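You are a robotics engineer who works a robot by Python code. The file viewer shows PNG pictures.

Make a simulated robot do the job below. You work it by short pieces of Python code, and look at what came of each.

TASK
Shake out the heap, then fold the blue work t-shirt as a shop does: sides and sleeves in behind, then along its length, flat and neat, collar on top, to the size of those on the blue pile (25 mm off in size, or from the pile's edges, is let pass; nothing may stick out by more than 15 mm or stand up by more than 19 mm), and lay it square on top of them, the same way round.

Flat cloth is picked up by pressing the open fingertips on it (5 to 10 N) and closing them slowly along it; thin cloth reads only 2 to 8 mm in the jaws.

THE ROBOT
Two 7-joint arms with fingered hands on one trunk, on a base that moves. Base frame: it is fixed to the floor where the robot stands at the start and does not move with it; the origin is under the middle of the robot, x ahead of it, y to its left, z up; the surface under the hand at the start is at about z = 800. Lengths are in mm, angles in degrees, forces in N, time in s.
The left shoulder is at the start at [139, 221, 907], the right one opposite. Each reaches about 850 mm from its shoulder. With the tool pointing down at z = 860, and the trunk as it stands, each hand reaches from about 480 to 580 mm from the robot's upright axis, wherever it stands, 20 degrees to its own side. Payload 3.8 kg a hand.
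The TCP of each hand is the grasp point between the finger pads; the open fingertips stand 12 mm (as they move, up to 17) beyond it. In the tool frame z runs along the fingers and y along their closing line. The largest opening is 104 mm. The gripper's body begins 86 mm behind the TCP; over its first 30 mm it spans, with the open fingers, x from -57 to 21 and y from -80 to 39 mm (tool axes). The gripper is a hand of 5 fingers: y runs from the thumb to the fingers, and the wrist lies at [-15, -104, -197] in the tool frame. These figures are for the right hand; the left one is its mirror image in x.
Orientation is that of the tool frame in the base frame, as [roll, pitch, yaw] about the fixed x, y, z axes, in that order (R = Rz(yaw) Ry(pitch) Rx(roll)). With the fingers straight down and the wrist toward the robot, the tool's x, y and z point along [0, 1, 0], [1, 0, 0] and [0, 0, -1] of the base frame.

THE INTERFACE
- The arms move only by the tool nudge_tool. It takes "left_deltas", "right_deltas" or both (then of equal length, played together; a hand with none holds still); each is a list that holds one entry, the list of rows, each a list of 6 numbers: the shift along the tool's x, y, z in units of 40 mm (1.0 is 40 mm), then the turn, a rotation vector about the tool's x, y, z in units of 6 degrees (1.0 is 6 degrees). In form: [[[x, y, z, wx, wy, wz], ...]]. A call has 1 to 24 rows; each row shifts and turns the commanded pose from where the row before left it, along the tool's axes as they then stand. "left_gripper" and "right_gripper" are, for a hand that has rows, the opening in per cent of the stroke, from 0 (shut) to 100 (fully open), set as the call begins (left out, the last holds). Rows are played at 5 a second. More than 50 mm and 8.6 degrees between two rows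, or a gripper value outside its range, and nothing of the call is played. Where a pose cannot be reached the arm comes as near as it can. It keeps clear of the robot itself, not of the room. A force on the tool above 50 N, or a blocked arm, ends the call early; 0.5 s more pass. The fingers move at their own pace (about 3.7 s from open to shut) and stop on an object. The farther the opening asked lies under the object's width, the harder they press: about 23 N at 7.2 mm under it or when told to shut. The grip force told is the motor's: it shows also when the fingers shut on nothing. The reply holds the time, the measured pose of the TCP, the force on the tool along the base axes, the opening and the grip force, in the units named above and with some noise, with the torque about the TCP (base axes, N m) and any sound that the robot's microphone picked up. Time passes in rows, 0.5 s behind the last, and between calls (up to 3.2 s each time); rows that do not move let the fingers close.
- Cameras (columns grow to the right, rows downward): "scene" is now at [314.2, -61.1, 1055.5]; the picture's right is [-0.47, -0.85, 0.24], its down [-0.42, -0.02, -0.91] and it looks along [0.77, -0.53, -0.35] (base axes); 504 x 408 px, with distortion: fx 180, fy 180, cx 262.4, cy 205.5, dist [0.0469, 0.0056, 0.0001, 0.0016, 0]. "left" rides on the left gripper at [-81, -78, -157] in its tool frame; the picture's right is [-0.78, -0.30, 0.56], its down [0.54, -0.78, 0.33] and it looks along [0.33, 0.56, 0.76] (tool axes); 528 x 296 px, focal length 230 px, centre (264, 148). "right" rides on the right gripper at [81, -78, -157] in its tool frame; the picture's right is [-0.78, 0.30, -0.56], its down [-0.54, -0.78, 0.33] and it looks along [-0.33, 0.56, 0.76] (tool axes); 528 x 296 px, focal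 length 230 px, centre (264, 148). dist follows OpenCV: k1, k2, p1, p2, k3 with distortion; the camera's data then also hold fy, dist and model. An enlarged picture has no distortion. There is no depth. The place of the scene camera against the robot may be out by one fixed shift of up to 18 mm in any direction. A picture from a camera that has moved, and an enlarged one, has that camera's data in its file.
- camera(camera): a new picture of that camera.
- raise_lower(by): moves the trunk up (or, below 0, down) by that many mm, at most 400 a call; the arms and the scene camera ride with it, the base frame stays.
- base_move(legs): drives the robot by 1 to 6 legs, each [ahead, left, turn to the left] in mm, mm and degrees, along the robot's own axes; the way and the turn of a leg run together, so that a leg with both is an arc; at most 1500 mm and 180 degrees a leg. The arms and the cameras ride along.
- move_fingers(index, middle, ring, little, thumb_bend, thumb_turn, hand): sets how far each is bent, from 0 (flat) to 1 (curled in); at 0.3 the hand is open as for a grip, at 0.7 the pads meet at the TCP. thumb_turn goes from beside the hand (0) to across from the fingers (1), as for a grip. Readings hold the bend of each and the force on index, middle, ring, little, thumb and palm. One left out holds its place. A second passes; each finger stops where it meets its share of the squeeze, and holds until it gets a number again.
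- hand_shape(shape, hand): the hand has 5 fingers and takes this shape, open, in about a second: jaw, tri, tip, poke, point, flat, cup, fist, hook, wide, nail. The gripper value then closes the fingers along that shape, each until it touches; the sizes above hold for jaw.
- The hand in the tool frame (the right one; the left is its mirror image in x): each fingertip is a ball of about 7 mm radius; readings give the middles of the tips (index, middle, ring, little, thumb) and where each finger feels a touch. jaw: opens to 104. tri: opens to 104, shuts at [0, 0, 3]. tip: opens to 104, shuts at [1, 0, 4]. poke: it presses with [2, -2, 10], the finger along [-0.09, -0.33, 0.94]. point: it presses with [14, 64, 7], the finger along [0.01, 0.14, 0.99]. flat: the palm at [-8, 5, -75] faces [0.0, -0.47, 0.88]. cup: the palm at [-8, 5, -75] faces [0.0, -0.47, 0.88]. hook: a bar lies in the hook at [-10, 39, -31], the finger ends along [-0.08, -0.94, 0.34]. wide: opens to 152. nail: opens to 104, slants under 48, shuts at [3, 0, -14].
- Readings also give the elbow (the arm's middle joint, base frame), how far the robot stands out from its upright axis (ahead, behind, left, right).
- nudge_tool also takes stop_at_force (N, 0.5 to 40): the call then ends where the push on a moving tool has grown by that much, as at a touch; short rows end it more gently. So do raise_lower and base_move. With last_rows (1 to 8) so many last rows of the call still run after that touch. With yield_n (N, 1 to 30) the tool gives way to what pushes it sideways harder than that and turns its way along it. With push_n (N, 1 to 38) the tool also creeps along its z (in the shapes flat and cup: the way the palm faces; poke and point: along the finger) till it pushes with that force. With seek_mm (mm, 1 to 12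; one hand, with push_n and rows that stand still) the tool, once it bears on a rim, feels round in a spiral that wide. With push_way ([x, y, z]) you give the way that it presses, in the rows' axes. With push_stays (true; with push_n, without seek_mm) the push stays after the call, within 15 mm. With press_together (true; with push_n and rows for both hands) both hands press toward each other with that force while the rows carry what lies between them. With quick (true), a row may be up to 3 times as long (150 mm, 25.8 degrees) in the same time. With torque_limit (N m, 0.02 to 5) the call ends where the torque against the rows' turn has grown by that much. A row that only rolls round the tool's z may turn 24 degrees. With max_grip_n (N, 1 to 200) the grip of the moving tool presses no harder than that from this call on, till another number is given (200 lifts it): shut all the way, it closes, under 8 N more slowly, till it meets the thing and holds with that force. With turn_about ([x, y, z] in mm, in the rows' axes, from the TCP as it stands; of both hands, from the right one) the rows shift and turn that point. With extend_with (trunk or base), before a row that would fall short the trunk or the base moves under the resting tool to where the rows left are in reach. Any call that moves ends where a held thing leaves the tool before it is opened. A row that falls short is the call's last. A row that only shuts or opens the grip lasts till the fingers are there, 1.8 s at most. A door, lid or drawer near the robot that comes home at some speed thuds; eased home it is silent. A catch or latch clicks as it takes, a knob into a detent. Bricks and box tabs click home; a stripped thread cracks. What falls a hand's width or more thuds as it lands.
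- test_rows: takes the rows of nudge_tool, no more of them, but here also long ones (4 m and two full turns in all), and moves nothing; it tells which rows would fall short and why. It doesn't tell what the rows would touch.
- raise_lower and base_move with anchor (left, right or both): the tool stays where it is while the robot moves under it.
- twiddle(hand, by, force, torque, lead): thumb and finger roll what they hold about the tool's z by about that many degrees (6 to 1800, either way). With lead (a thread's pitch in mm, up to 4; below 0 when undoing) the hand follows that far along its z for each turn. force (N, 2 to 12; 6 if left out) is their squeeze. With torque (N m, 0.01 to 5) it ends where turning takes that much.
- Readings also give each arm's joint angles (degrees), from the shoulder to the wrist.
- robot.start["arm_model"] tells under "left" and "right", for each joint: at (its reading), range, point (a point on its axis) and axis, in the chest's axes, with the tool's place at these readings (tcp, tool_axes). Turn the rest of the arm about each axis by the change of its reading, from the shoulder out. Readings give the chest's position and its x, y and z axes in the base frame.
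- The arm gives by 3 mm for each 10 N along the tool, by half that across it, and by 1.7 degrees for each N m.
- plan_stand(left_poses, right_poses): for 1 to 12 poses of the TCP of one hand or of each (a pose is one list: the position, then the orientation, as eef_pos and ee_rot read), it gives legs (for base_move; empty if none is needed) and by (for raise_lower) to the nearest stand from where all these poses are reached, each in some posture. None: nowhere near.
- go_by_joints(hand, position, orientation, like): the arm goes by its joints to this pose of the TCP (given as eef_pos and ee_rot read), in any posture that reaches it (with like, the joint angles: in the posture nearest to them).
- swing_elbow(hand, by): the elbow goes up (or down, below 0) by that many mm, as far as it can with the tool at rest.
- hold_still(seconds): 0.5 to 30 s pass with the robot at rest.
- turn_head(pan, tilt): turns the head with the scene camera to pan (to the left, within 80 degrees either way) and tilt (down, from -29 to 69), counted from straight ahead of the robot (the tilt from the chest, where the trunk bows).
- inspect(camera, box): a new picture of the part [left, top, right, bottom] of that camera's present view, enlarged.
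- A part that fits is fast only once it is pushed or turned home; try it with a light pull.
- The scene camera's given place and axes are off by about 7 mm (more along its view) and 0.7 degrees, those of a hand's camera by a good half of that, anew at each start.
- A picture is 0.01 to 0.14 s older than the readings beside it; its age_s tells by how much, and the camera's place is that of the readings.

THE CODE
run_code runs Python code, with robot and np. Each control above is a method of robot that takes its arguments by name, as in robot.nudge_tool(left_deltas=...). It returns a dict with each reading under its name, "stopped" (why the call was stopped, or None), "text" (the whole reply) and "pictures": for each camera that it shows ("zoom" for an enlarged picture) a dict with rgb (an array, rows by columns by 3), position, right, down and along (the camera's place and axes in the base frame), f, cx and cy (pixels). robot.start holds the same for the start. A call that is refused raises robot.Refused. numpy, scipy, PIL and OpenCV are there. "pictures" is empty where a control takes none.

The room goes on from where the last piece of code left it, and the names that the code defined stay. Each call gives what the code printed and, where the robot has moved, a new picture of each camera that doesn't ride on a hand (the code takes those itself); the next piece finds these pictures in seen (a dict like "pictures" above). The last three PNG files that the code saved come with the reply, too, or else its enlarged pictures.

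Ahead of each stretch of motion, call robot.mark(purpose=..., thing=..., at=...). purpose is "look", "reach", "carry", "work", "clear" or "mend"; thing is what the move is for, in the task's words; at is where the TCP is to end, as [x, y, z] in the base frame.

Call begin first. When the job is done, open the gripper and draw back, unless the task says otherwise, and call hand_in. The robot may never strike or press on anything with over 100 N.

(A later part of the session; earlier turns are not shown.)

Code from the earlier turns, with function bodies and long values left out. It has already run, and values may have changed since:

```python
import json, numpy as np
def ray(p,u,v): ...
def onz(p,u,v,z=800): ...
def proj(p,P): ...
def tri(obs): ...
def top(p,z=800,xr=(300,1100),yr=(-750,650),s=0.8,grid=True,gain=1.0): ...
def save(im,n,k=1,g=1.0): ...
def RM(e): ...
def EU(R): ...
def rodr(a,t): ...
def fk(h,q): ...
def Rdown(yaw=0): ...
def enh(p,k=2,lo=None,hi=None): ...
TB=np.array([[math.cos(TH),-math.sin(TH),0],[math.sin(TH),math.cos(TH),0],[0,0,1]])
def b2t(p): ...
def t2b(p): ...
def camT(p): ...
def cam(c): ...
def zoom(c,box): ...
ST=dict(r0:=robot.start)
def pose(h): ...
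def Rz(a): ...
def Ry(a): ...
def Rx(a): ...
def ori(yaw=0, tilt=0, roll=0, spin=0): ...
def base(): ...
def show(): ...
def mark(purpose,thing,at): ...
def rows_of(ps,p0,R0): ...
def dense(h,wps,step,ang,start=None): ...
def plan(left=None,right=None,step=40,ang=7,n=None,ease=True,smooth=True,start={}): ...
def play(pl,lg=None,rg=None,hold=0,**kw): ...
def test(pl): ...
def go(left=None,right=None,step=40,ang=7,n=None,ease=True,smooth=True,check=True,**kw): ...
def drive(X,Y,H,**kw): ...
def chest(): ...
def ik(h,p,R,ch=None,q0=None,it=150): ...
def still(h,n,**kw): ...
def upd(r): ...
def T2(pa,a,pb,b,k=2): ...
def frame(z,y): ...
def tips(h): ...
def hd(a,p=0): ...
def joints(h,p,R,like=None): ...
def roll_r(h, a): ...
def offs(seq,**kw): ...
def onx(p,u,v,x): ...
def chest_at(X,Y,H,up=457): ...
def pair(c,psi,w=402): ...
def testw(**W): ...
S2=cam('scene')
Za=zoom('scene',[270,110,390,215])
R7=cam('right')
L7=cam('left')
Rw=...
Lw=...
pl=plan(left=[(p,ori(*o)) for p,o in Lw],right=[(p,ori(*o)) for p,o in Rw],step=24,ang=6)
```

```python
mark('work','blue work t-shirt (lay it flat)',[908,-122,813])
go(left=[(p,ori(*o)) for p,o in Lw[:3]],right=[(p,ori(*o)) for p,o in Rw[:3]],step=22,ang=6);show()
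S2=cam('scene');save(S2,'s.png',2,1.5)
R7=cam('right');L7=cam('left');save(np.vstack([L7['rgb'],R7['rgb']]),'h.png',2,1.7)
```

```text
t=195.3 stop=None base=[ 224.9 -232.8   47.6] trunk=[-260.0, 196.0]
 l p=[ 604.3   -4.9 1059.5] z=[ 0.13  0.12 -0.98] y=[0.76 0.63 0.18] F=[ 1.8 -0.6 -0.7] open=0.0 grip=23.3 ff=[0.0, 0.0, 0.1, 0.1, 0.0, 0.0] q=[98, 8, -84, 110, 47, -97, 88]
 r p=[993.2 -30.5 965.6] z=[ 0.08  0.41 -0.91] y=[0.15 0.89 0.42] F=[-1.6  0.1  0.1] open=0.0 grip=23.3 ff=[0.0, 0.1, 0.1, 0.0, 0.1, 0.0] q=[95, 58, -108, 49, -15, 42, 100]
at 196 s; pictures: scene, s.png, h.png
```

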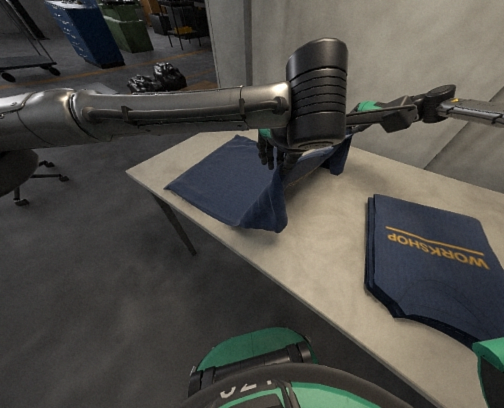

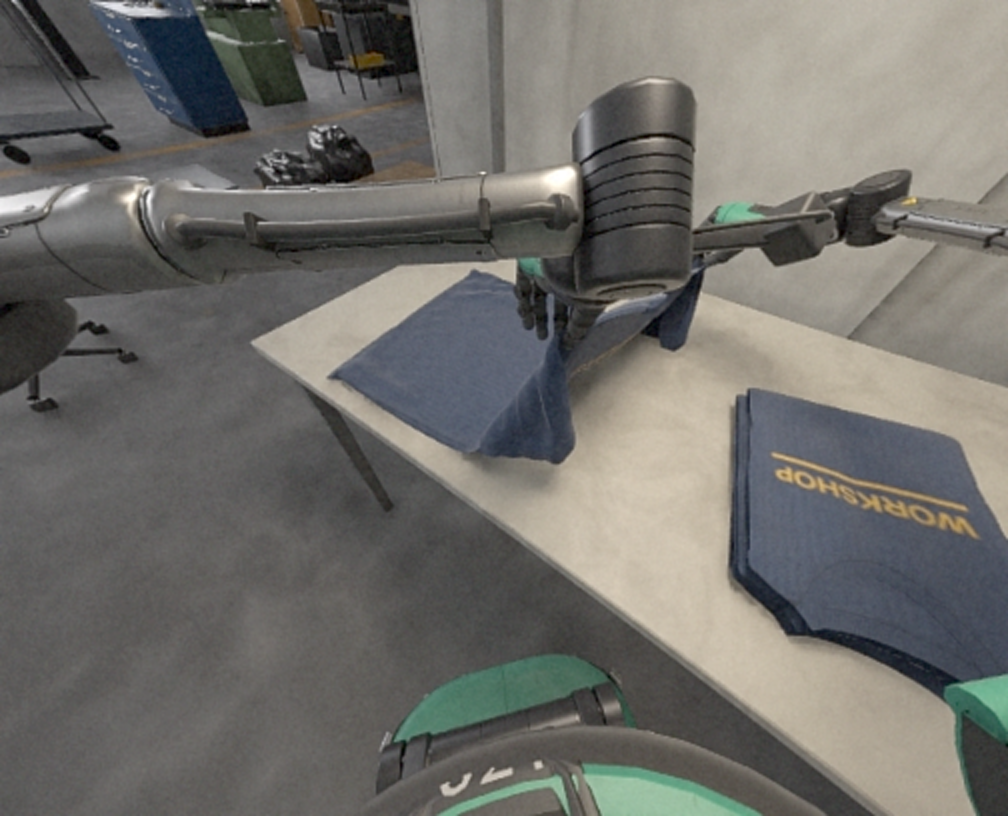

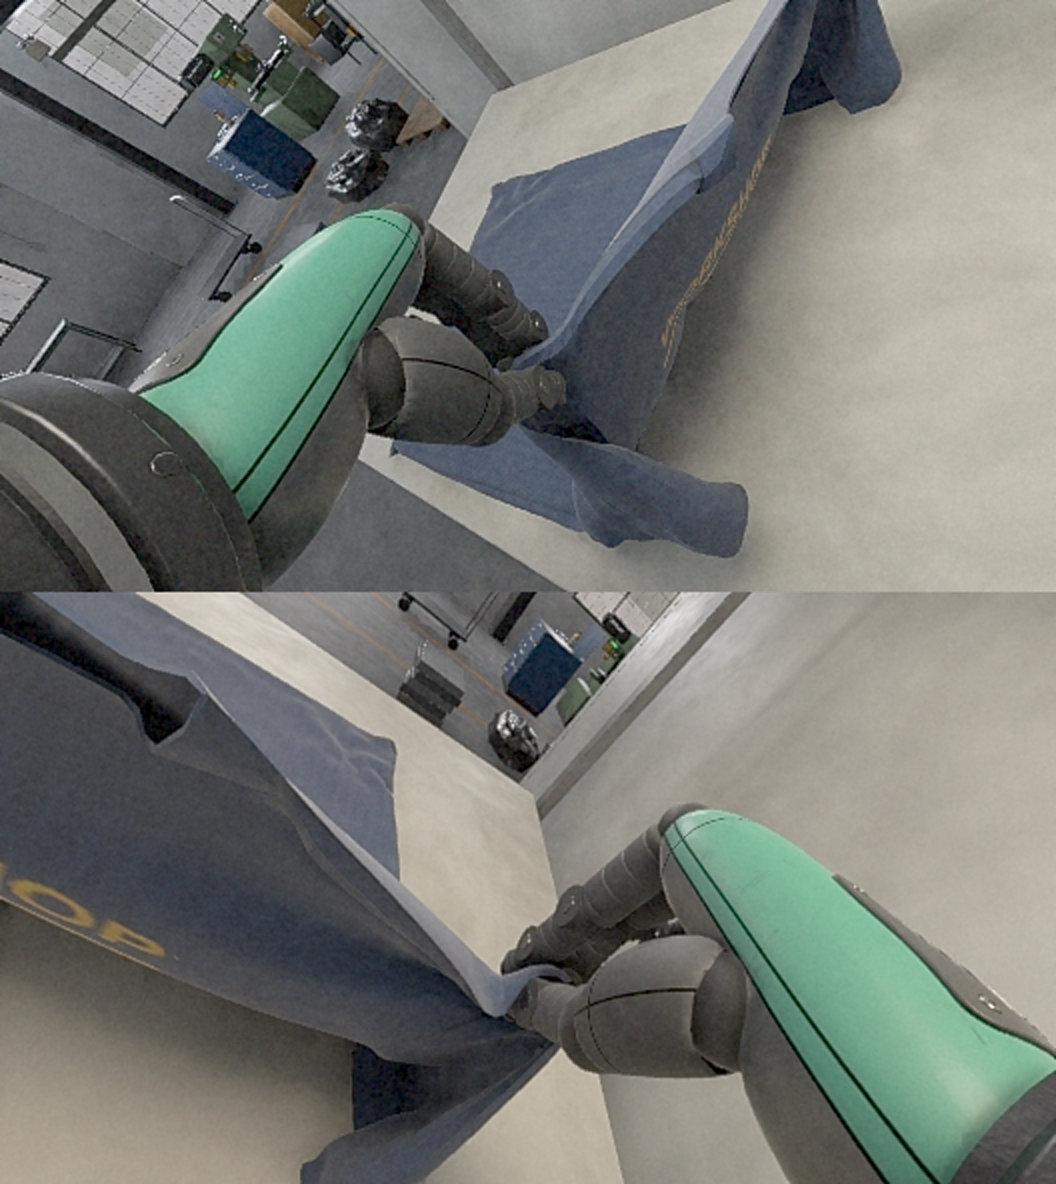

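```python
for uv in[(330,376),(473,271),(470,453),(675,348),(560,463)]: print(onz(S2,uv[0]/2,uv[1]/2,794).round())
print(T2(S2,(675,348),L7,(860,110)),T2(S2,(560,463),L7,(738,552)))
for uv in[(740,395),(731,570),(790,635)]: print('pile',onz(S2,uv[0]/2,uv[1]/2,800).round(),onz(S2,uv[0]/2,uv[1]/2,820).round())
```

```text
[516. 428. 794.]
[967. 464. 794.]
[544. 102. 794.]
[996. -69. 794.]
[616. -26. 794.]
(array([926., -69., 851.]), 10.0) (array([569., -44., 878.]), 3.0)
pile [ 933. -214.  800.] [ 908. -211.  820.]
pile [ 610. -289.  800.] [ 599. -284.  820.]
pile [ 578. -361.  800.] [ 568. -353.  820.]
at 196 s; pictures: none, as the robot has not moved
```

```python
Rw=[([948,-55,893],(85,20)),([905,-92,842],(90,15)),([907,-125,820],(90,15)),([920,-145,813],(90,15))]
Lw=[([568,-10,1015],(33,5)),([532,-40,975],(25,0)),([513,-105,885],(15,0)),([519,-155,813],(10,0))]
pl=plan(left=[(p,ori(*o)) for p,o in Lw],right=[(p,ori(*o)) for p,o in Rw],step=20,ang=6);t=test(pl);print(t,[round(np.linalg.norm(a[0]-b[0])) for a,b in zip(pl['left'],pl['right'])])
if 'fall short' not in t[1]:
    play(pl);show()
    S2=cam('scene');save(S2,'s.png',2,1.5)
    R7=cam('right');L7=cam('left');save(np.vstack([L7['rgb'],R7['rgb']]),'h.png',2,1.7)
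```

```text
(20, 'every row is in reach') [401, 401, 401, 402, 402, 401, 399, 398, 399, 401, 402, 402, 402, 401, 400, 399, 399, 400, 401, 401]
t=200.6 stop=None base=[ 224.9 -232.8   47.6] trunk=[-260.0, 196.0]
 l p=[ 519.1 -156.5  817.6] z=[ 0. -0. -1.] y=[0.98 0.18 0.  ] F=[1.9 1.4 6.6] open=0.0 grip=22.9 ff=[0.0, 0.0, 0.0, 0.1, 0.1, 0.0] q=[77, 3, -109, 115, 26, -77, 88]
 r p=[ 917.  -144.3  813.7] z=[-0.    0.26 -0.97] y=[0.01 0.97 0.26] F=[-2.7  0.7  1.3] open=0.0 grip=23.1 ff=[0.1, 0.1, 0.0, 0.1, 0.0, 0.0] q=[80, 70, -107, 62, -12, 43, 83]
at 201 s; pictures: scene, s.png, h.png
```

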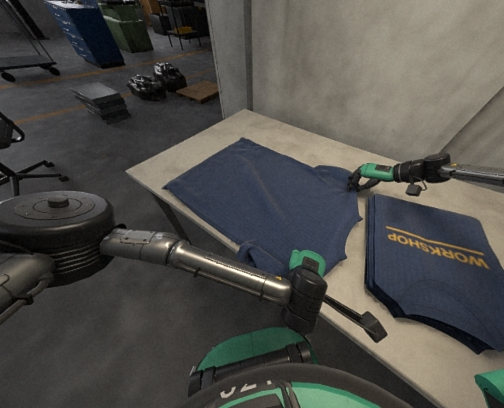

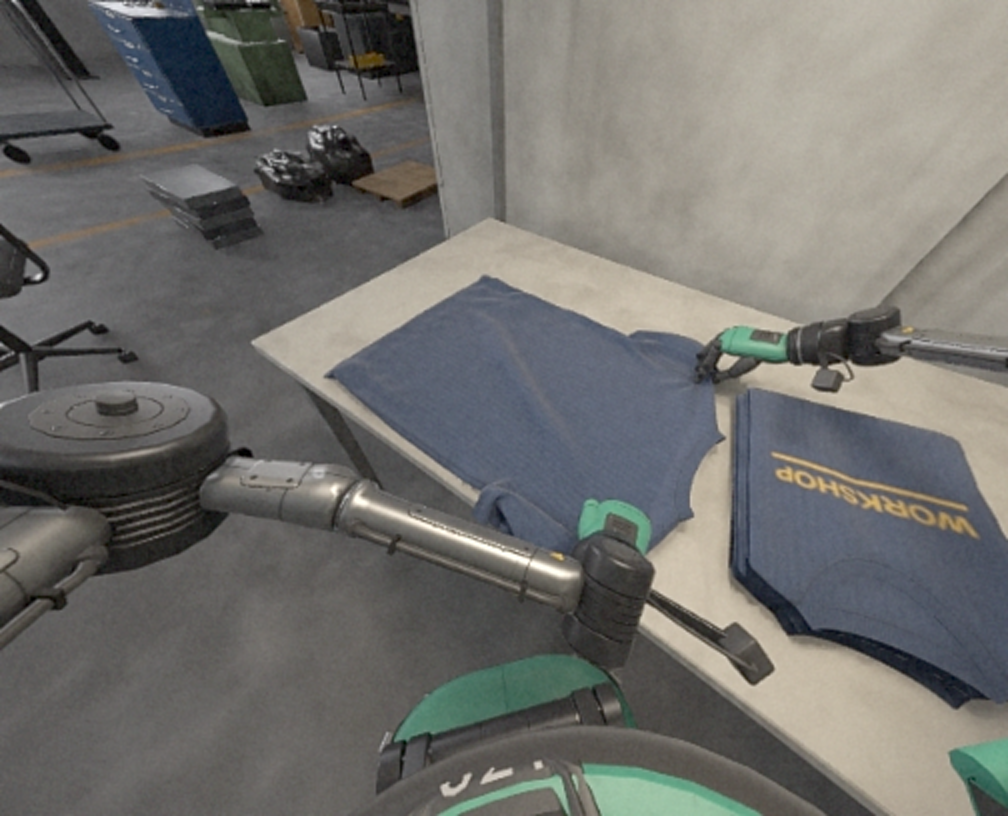

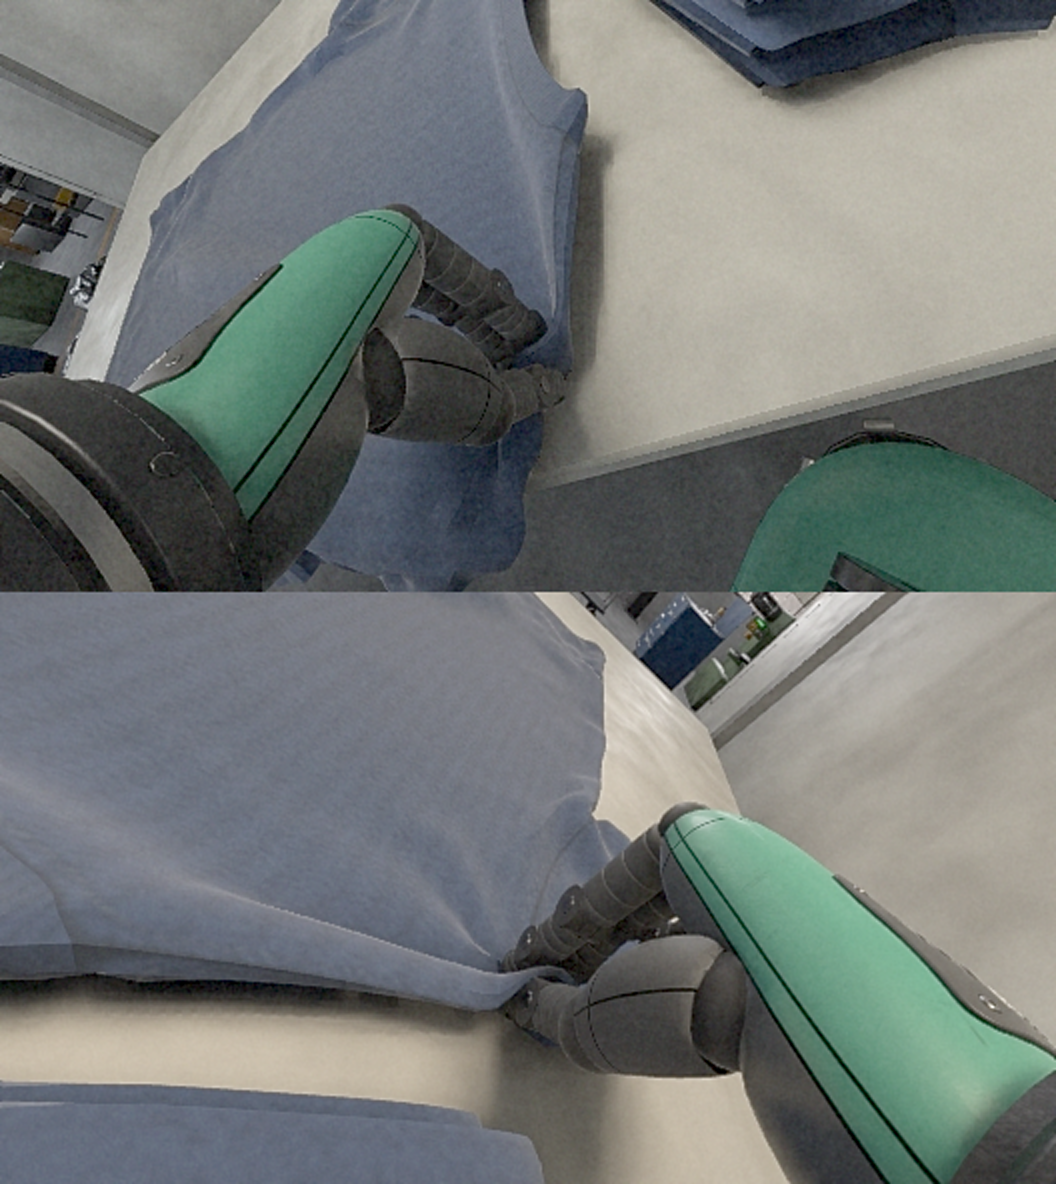

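```python
mark('clear','blue work t-shirt',[900,-150,980])
pl_,Rl=pose('left');pr,Rr=pose('right')
go(left=[(pl_+[0,0,4],Rl)],right=[(pr+[0,0,6],Rr)],n=6,lg=22,rg=22)
go(left=[(pl_+[0,-12,40],Rl),([520,-60,980],ori(20,10))],right=[(pr+[0,-15,40],Rr),([860,-170,1000],ori(70,20))],step=30);show()
S2=cam('scene');save(S2,'s.png',2,1.5)
save(top([S2],z=793,xr=(350,1250),yr=(-300,700),s=1,gain=1.5),'t.png')
```

```text
t=206.9 stop=None base=[ 224.9 -232.8   47.6] trunk=[-260.0, 196.0]
 l p=[519.5 -60.4 979.5] z=[ 0.16  0.06 -0.98] y=[0.93 0.33 0.18] F=[-0.5 -0.4  0.1] open=24.8 grip=0.1 ff=[0.0, 0.0, 0.1, 0.2, 0.0, 0.0] q=[89, 19, -91, 133, 36, -88, 86]
 r p=[ 860.7 -171.  1000.1] z=[ 0.11  0.32 -0.94] y=[0.32 0.88 0.34] F=[ 0.1  0.3 -0.6] open=25.5 grip=0.0 ff=[0.1, 0.1, 0.0, 0.0, 0.0, 0.0] q=[95, 103, -95, 110, -66, 31, 149]
at 207 s; pictures: scene, s.png, t.png
```

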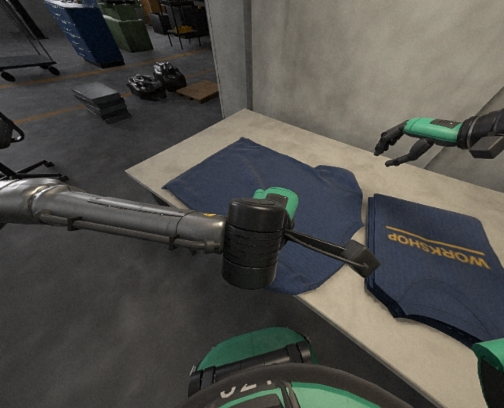

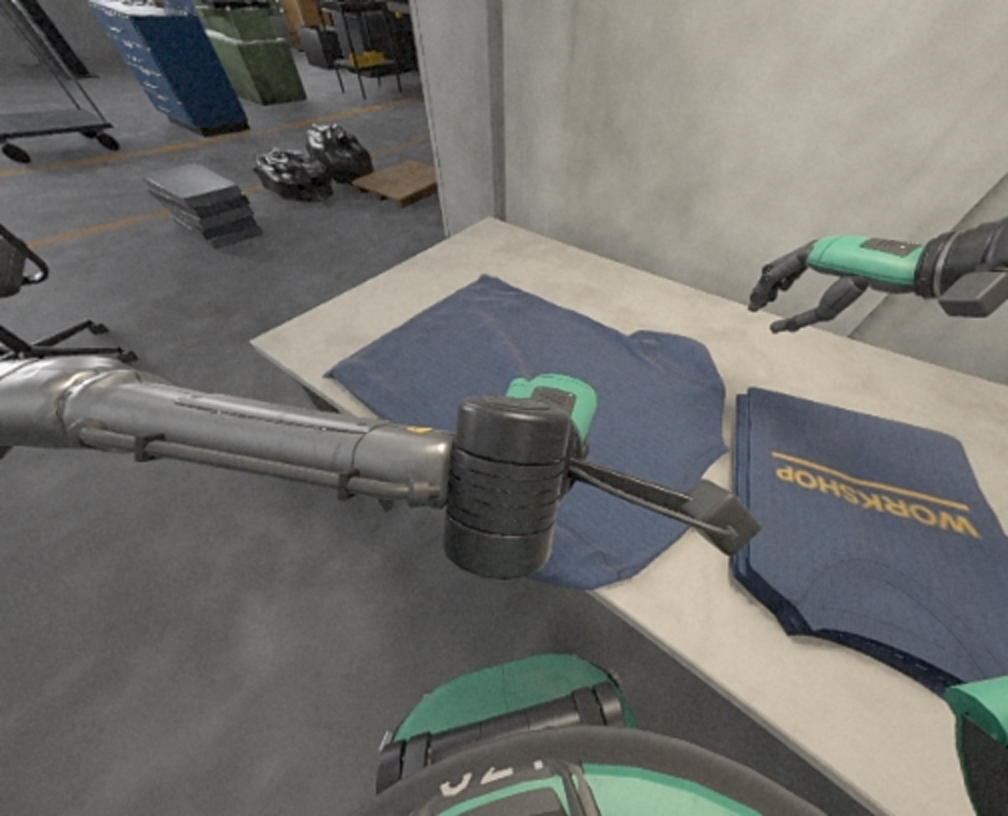

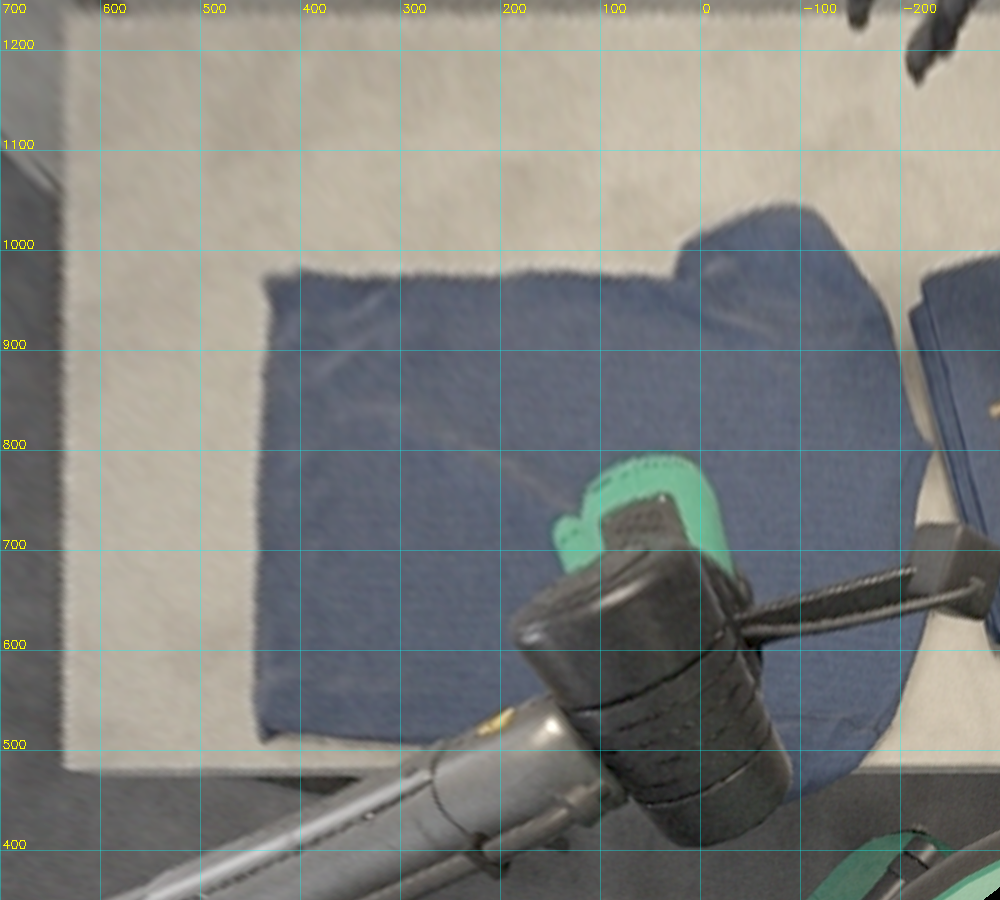

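```python
mark('reach','side of the blue work t-shirt',[700,-110,980])
drive(215,160,0);show()
for h,p,o,q0 in(('right',[720,-140,990],(25,20),[50,30,-30,90,70,-70,0]),('left',[700,470,990],(-25,20),[50,30,-30,90,70,-70,0])):
    q,e,a,_=ik(h,p,ori(*o),q0=q0);print(q.round(),e,a)
    if h=='right': joints(h,p,ori(*o),q)
    else: go(left=[(p,ori(*o))])
upd(robot.turn_head(pan=0,tilt=45));show()
S3=cam('scene');save(S3,'s.png',2,1.5)
```

```text
t=209.6 stop=None base=[210.7 153.5  -0.4] trunk=[-260.0, 197.0]
 l p=[540.9  51.3 979.7] z=[ 0.16 -0.08 -0.98] y=[ 0.87 -0.47  0.18] F=[-0.7 -0.4 -0.2] open=24.8 grip=0.0 ff=[0.1, 0.1, 0.0, 0.0, 0.1, 0.1] q=[89, 19, -91, 133, 36, -88, 86]
 r p=[ 686.3 -276.1  999.9] z=[ 0.32  0.13 -0.94] y=[0.87 0.35 0.34] F=[ 0.   0.2 -0.7] open=25.5 grip=0.1 ff=[0.0, 0.1, 0.0, 0.0, 0.0, 0.0] q=[95, 103, -95, 110, -66, 31, 149]

[  5.  67.   4. 119.  70. -47.   1.] 1.632702903446565e-13 1.6772133548431202e-14
[ -8.  63.  20. 122.  74. -50.  -6.] 1.530555893832145e-13 1.3210374384972433e-14
Traceback (most recent call last):
  File "code69", line 7, in <module>
    else: go(left=[(p,ori(*o))])
          ~~^^^^^^^^^^^^^^^^^^^^
  File "code8", line 92, in go
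    if 'every row is in reach' not in t or 'fall short' in t: raise Exception(t)
                                                              ^^^^^^^^^^^^^^^^^^
Exception: left hand would fall short: row 4, 5, 6 (row 4: joint 4 at its end (1 is at the shoulder); short by 13.0 mm and 0.0 degrees; another posture of the arm reaches the last pose; with extend_with the robot looks for a place from which the rows are in reach)
at 213 s; pictures: scene
```

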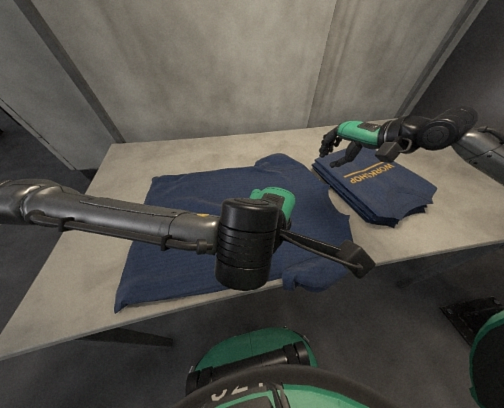

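```python
mark('reach','hem of the blue work t-shirt',[720,480,990])
go(left=[([690,220,990],ori(-25,15)),([720,490,990],ori(-15,20))])
upd(robot.turn_head(pan=0,tilt=48));show()
S3=cam('scene');save(S3,'s.png',2,1.5)
```

```text
t=218.0 stop=None base=[210.9 153.8  -0.4] trunk=[-260.0, 197.0]
 l p=[719.7 489.4 989.8] z=[ 0.33 -0.09 -0.94] y=[ 0.91 -0.24  0.34] F=[-0.4 -0.1  0.2] open=24.8 grip=0.1 ff=[0.0, 0.0, 0.0, 0.1, 0.0, 0.0] q=[85, 94, -87, 121, 64, -28, 27]
 r p=[ 719.9 -138.9  990.2] z=[ 0.31  0.14 -0.94] y=[0.85 0.4  0.34] F=[0.6 0.2 0. ] open=25.5 grip=0.0 ff=[0.0, 0.0, 0.0, 0.1, 0.0, 0.1] q=[4, 67, 5, 120, 70, -47, 1]
at 218 s; pictures: scene, s.png
```

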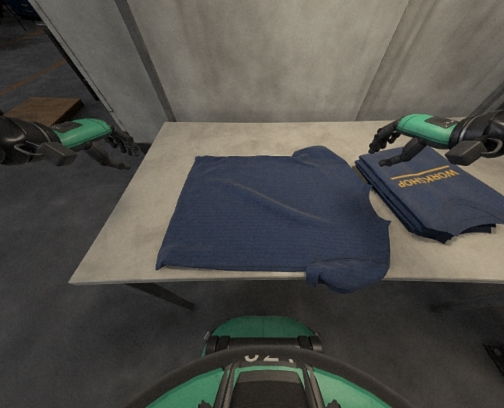

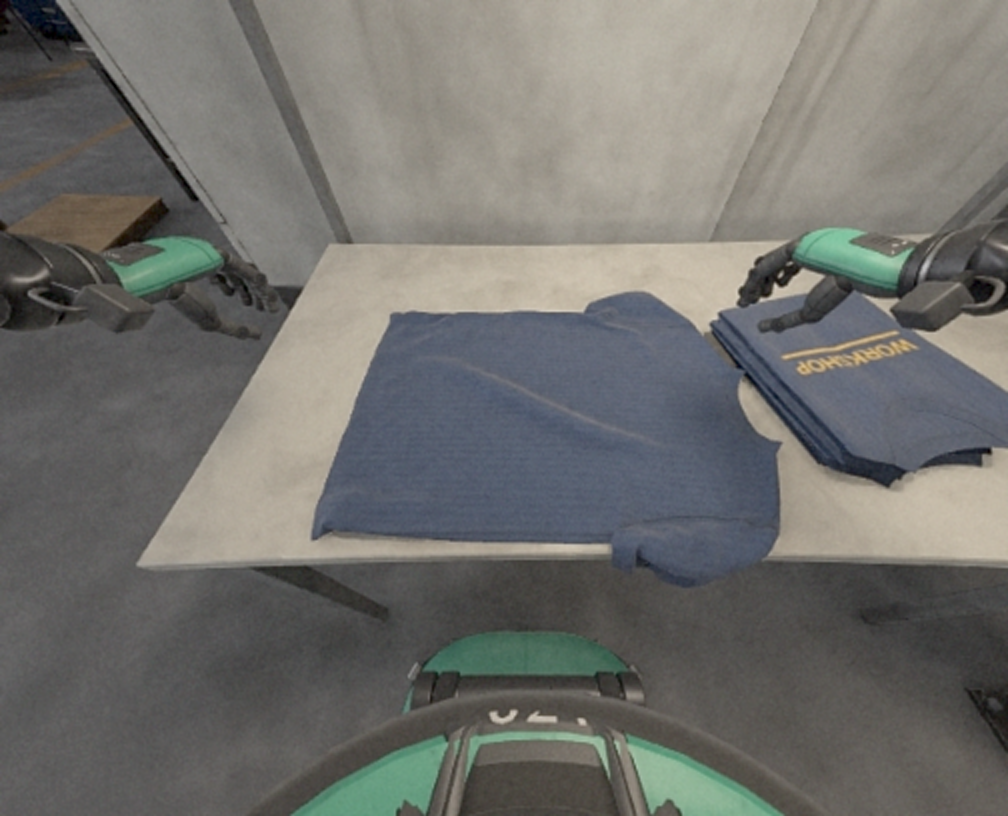

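```python
def mosaic(z=795,xr=(400,1150),yr=(-300,560),s=1.25,gain=1.7,nx=2,ny=3,grid=True):
    S=cam('scene');ps=[S]
    xs=np.linspace(*xr,nx+1);ys=np.linspace(*yr,ny+1)
    for i in range(nx):
        for j in range(ny):
            uv=proj(S,[[x,y,z] for x in xs[i:i+2] for y in ys[j:j+2]])
            b=[max(0,uv[:,0].min()-2),max(0,uv[:,1].min()-2),min(504,uv[:,0].max()+2),min(408,uv[:,1].max()+2)]
            if b[2]-b[0]>10 and b[3]-b[1]>10: ps.append(zoom('scene',b))
    return top(ps,z=z,xr=xr,yr=yr,s=s,gain=gain,grid=grid),ps
im,M1=mosaic();save(im,'t.png')
Za=zoom('scene',[285,235,400,305]);save(enh(Za),'z.png')
Zb=zoom('scene',[280,135,390,205]);save(enh(Zb),'z2.png')
```

```text
at 218 s; pictures: t.png, z.png, z2.png
```

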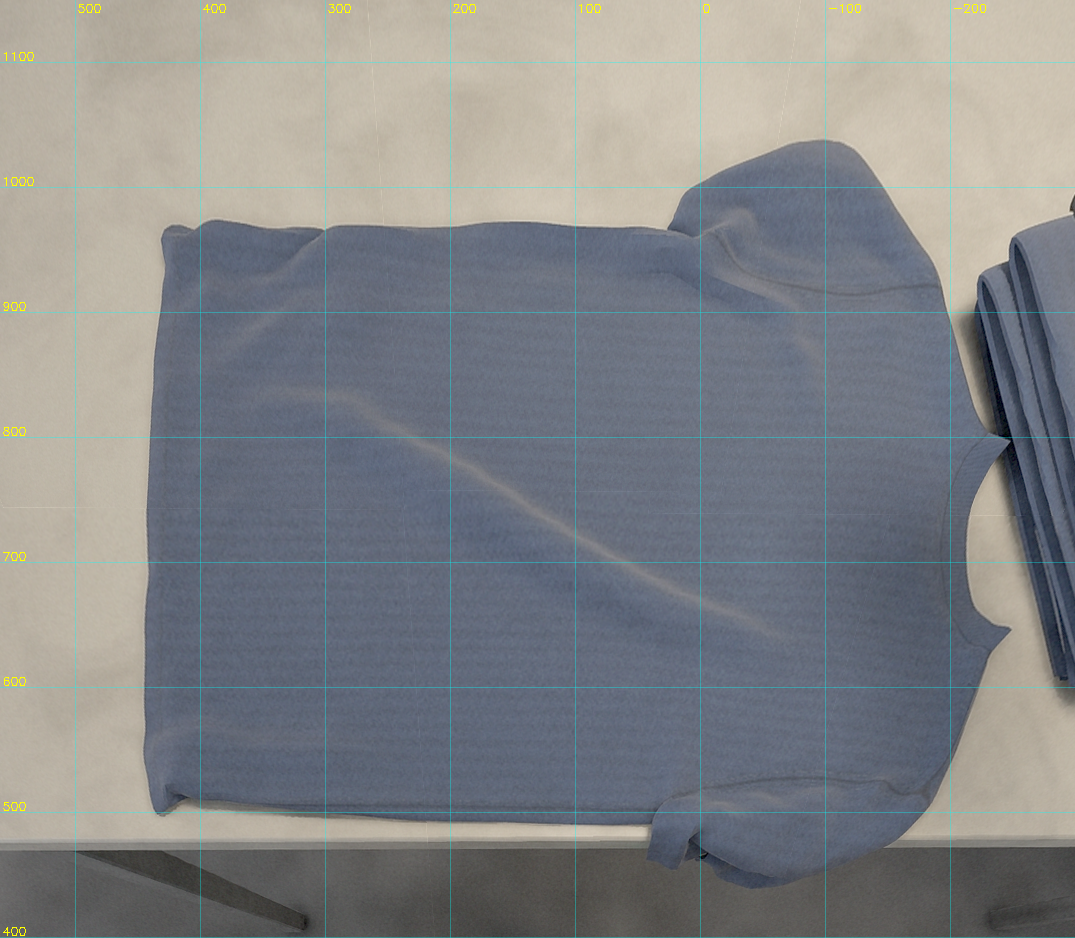

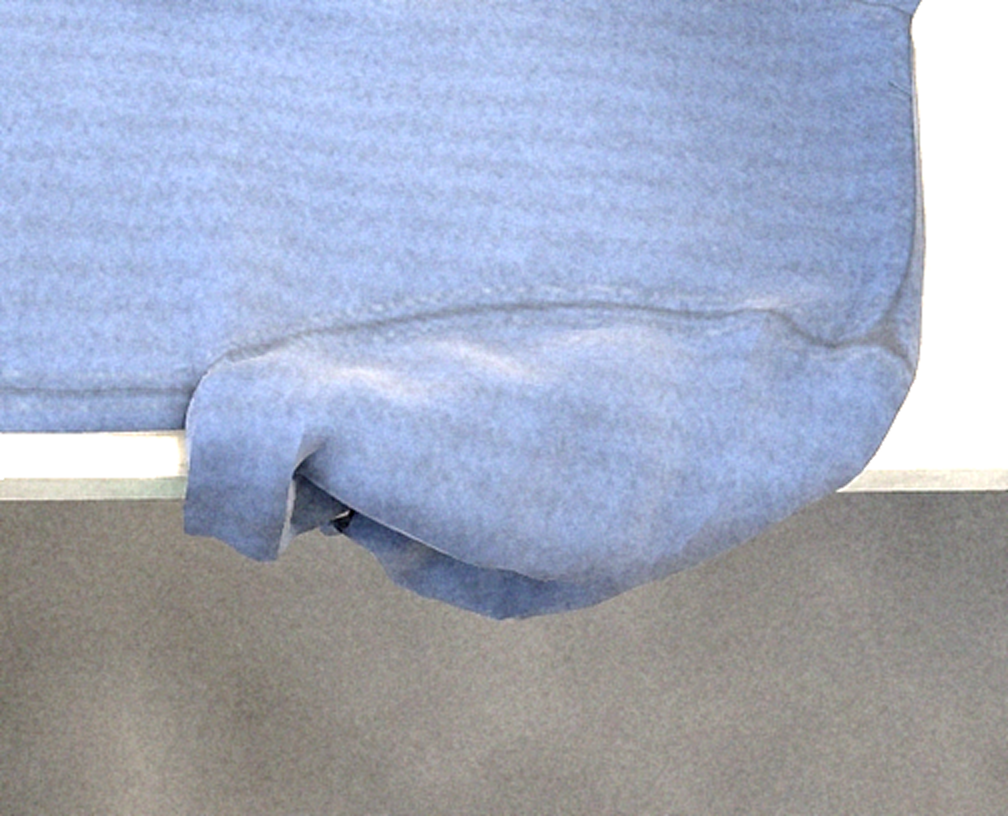

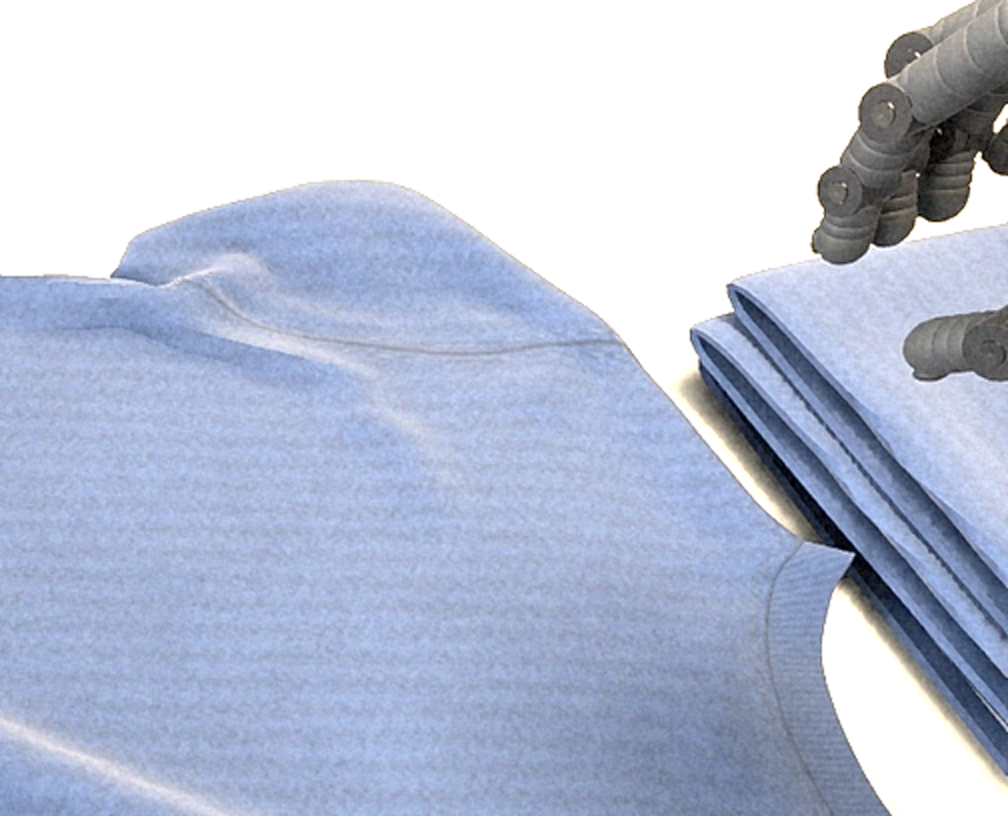

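```python
print(robot.plan_stand(left_poses=[list(t2b([955,403,808]))+list(EU(TB@ori(0)))],right_poses=[list(t2b([1013,-95,808]))+list(EU(TB@ori(0)))])['text'])
mark('reach','far side and sleeve of the blue work t-shirt',[1013,-95,850])
upd(robot.raise_lower(by=-120))
drive(235,155,0);show();print(chest(),ST['stands out'])
pl=plan(left=[([860,430,890],ori(-5,8)),([955,403,850],ori(0))],right=[([900,-110,890],ori(8,8)),([1013,-95,850],ori(0))]);print(test(pl))
print(testw(left=[([955,403,850],ori(0)),([955,403,805],ori(0))],right=[([1013,-95,850],ori(0)),([1013,-95,805],ori(0))]))
```

```text
legs: [[75.0, 0.0, 0.0]]
by: -200.0
t=221.6 stop=None base=[235.5 154.4   0. ] trunk=[-140.0, 316.0]
 l p=[740.5 493.6 870.6] z=[ 0.33 -0.08 -0.94] y=[ 0.91 -0.24  0.34] F=[-0.6 -0.2  0.1] open=24.8 grip=0.1 ff=[0.1, 0.0, 0.0, 0.1, 0.0, 0.1] q=[56, 108, -53, 130, 63, -20, 36]
 r p=[ 745.  -134.9  870.7] z=[ 0.31  0.14 -0.94] y=[0.85 0.4  0.34] F=[ 0.  -0.1 -0.2] open=25.5 grip=0.1 ff=[0.0, 0.0, 0.1, 0.0, 0.0, 0.0] q=[0, 59, 22, 129, 69, -55, -1]

(array([ 279.82507661,  155.78978305, 1060.7       ]), array([[ 0.96626648, -0.0015449 ,  0.25741871],
       [ 0.00146543,  0.99997721,  0.00032504],
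       [-0.2574    ,  0.        ,  0.9663    ]])) [560.0, 370.0, 580.0, 550.0]
(8, 'every row is in reach')
Traceback (most recent call last):
  File "code72", line 7, in <module>
    print(testw(left=[([955,403,850],ori(0)),([955,403,805],ori(0))],right=[([1013,-95,850],ori(0)),([1013,-95,805],ori(0))]))
          ~~~~~^^^^^^^^^^^^^^^^^^^^^^^^^^^^^^^^^^^^^^^^^^^^^^^^^^^^^^^^^^^^^^^^^^^^^^^^^^^^^^^^^^^^^^^^^^^^^^^^^^^^^^^^^^^^^^
  File "code55", line 3, in testw
    RW={h:rows_of(ps,*pose(h)) for h,ps in W.items()}
          ~~~~~~~^^^^^^^^^^^^^
  File "code8", line 40, in rows_of
    out.append([float(x) for x in np.r_[R0.T@(p-p0)/40,np.degrees(Rot.from_matrix(R0.T@R).as_rotvec())/6]]);p0,R0=p,R
                                              ~^~~
TypeError: unsupported operand type(s) for -: 'list' and 'list'
at 222 s; pictures: scene
```

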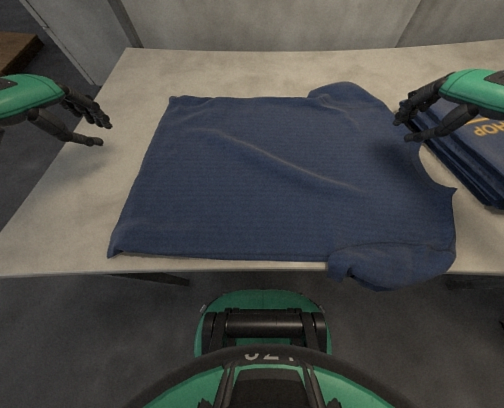

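```python
def testw(**W):
    RW={h:rows_of([(np.array(p,float),R) for p,R in ps],*pose(h)) for h,ps in W.items()}
    t=robot.test_rows(**{h+'_deltas':[rw] for h,rw in RW.items()})['text']
    return ' '.join(l for l in t.split('\n') if 'fingertips at' not in l)
im,M2=mosaic();save(im,'t0.png')
t=testw(left=[([860,430,890],ori(-5,8)),([955,403,850],ori(0)),([955,403,805],ori(0)),([780,403,830],ori(0,20))],right=[([900,-110,890],ori(8,8)),([1013,-95,850],ori(0)),([1013,-95,805],ori(0)),([720,-95,830],ori(0,20))]);print(t)
if 'fall short' not in t:
    play(pl,lg=42,rg=46);show()
    L8=cam('left');R8=cam('right');save(np.vstack([L8['rgb'],R8['rgb']]),'h.png',2,1.7)
    a=top([L8],z=796,xr=(850,1100),yr=(300,520),s=2,gain=1.6);b=top([R8],z=798,xr=(850,1100),yr=(-220,60),s=2,gain=1.6)
    save(np.hstack([a,b]),'t.png');print(tips('left').round(),tips('right').round())
```

```text
every row is in reach
t=224.4 stop=None base=[235.5 154.4   0. ] trunk=[-140.0, 316.0]
 l p=[955.5 404.4 849. ] z=[-0.  0. -1.] y=[ 1. -0. -0.] F=[-0.3 -0.  -0.2] open=42.5 grip=0.1 ff=[0.1, 0.0, 0.0, 0.1, 0.0, 0.0] q=[82, 37, -52, 73, 48, -72, 26]
 r p=[1013.4  -95.7  849.4] z=[ 0.  0. -1.] y=[1. 0. 0.] F=[ 0.2  0.5 -0.2] open=48.3 grip=0.0 ff=[0.0, 0.0, 0.1, 0.0, 0.0, 0.1] q=[84, 21, -37, 48, 37, -70, 11]

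[[984. 398. 845.]
 [985. 415. 845.]
 [985. 431. 849.]
 [987. 448. 861.]
 [925. 405. 846.]] [[1044.  -91.  846.]
 [1045. -106.  845.]
 [1044. -124.  849.]
 [1047. -138.  862.]
 [ 982.  -95.  846.]]
at 224 s; pictures: scene, t0.png, h.png, t.png
```

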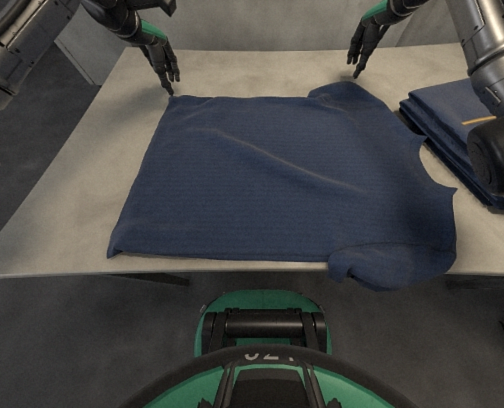

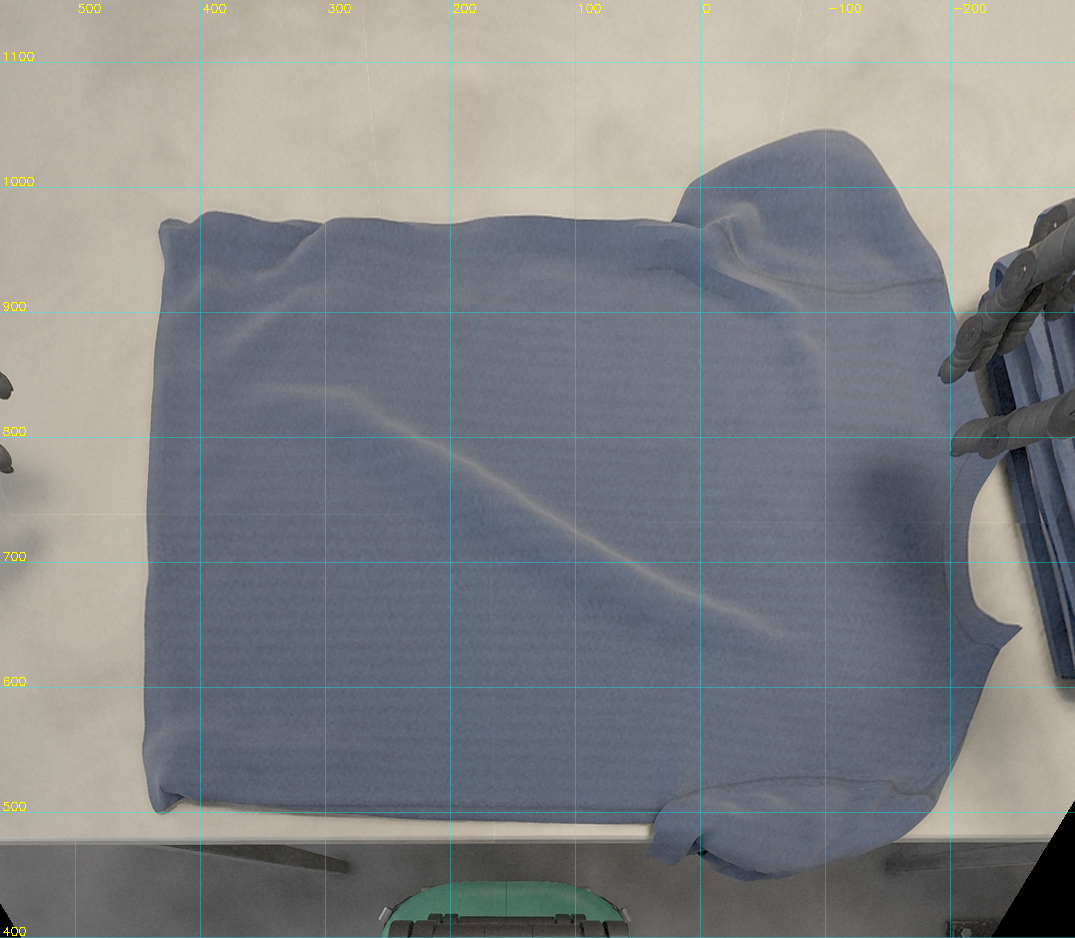

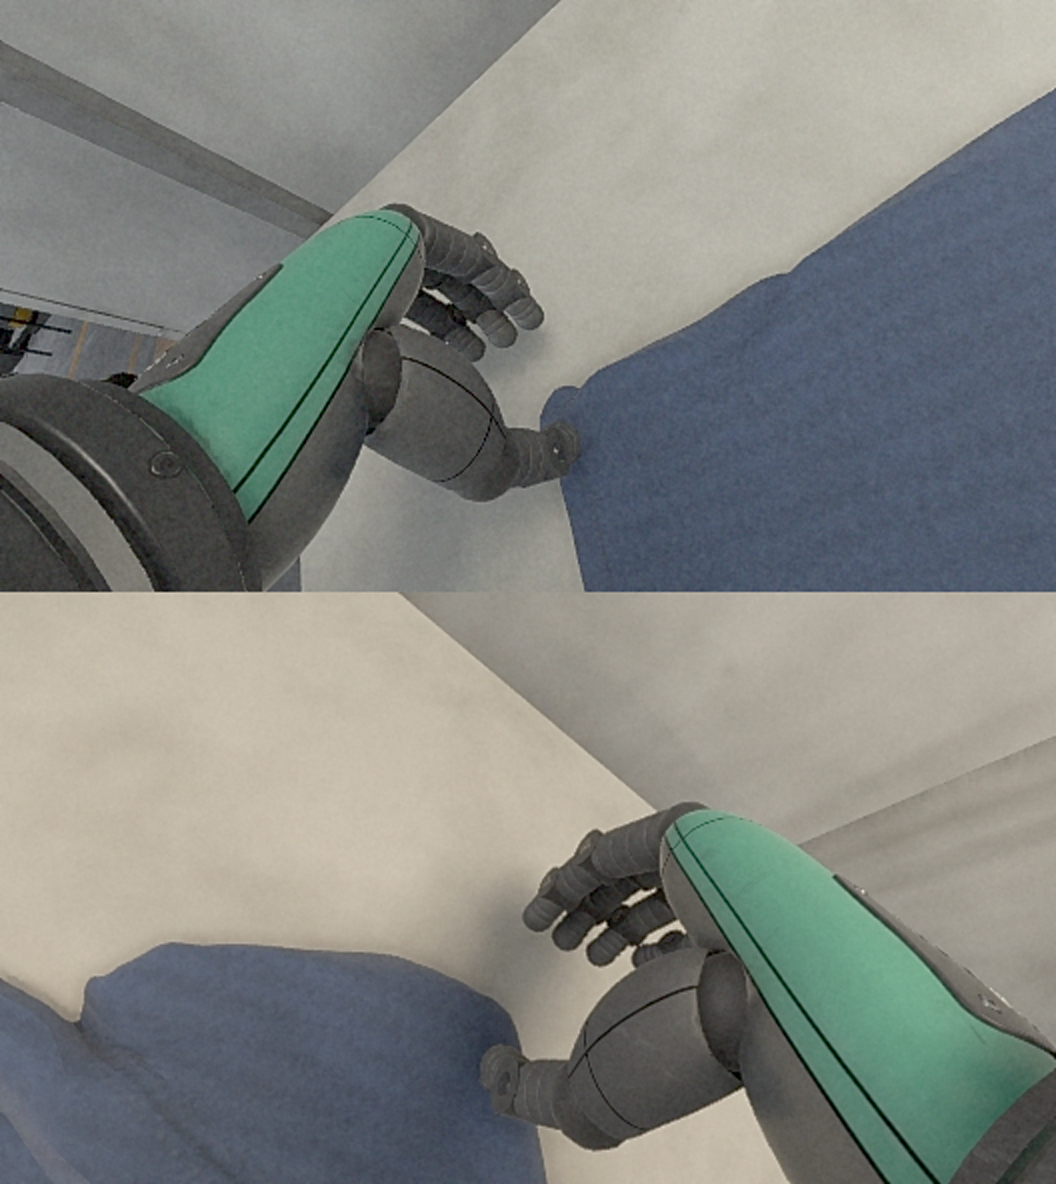

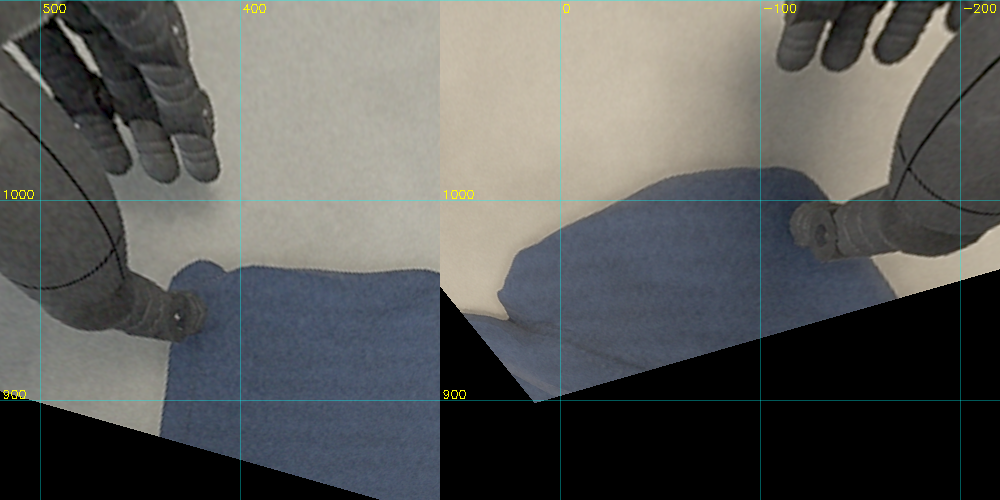

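```python
go(left=[([952,405,818],ori(0))],right=[([998,-92,818],ori(0))],step=20)
still(['left','right'],8,push_n=6);show()
print(tips('left').round(),tips('right').round())
L8=cam('left');R8=cam('right');save(np.vstack([L8['rgb'],R8['rgb']]),'h.png',2,1.7)
```

```text
t=228.0 stop=None base=[235.5 154.4   0. ] trunk=[-140.0, 316.0]
 l p=[951.9 404.  816.3] z=[-0.   -0.01 -1.  ] y=[ 1.    0.01 -0.  ] F=[ 0.1 -0.2  6.5] open=43.2 grip=0.1 ff=[0.0, 0.0, 0.0, 0.0, 0.1, 0.1] q=[78, 37, -52, 73, 47, -69, 27]
 r p=[997.2 -91.6 806.4] z=[-0.01 -0.   -1.  ] y=[ 1.    0.   -0.01] F=[0.3 0.3 6.3] open=47.9 grip=0.0 ff=[0.1, 0.1, 0.1, 0.0, 0.0, 0.0] q=[78, 23, -37, 54, 36, -68, 14]

[[981. 397. 812.]
 [981. 415. 812.]
 [981. 431. 816.]
 [983. 448. 828.]
 [923. 404. 813.]] [[1028.  -87.  803.]
 [1028. -102.  802.]
 [1028. -120.  806.]
 [1031. -134.  819.]
 [ 966.  -91.  803.]]
at 228 s; pictures: scene, h.png
```

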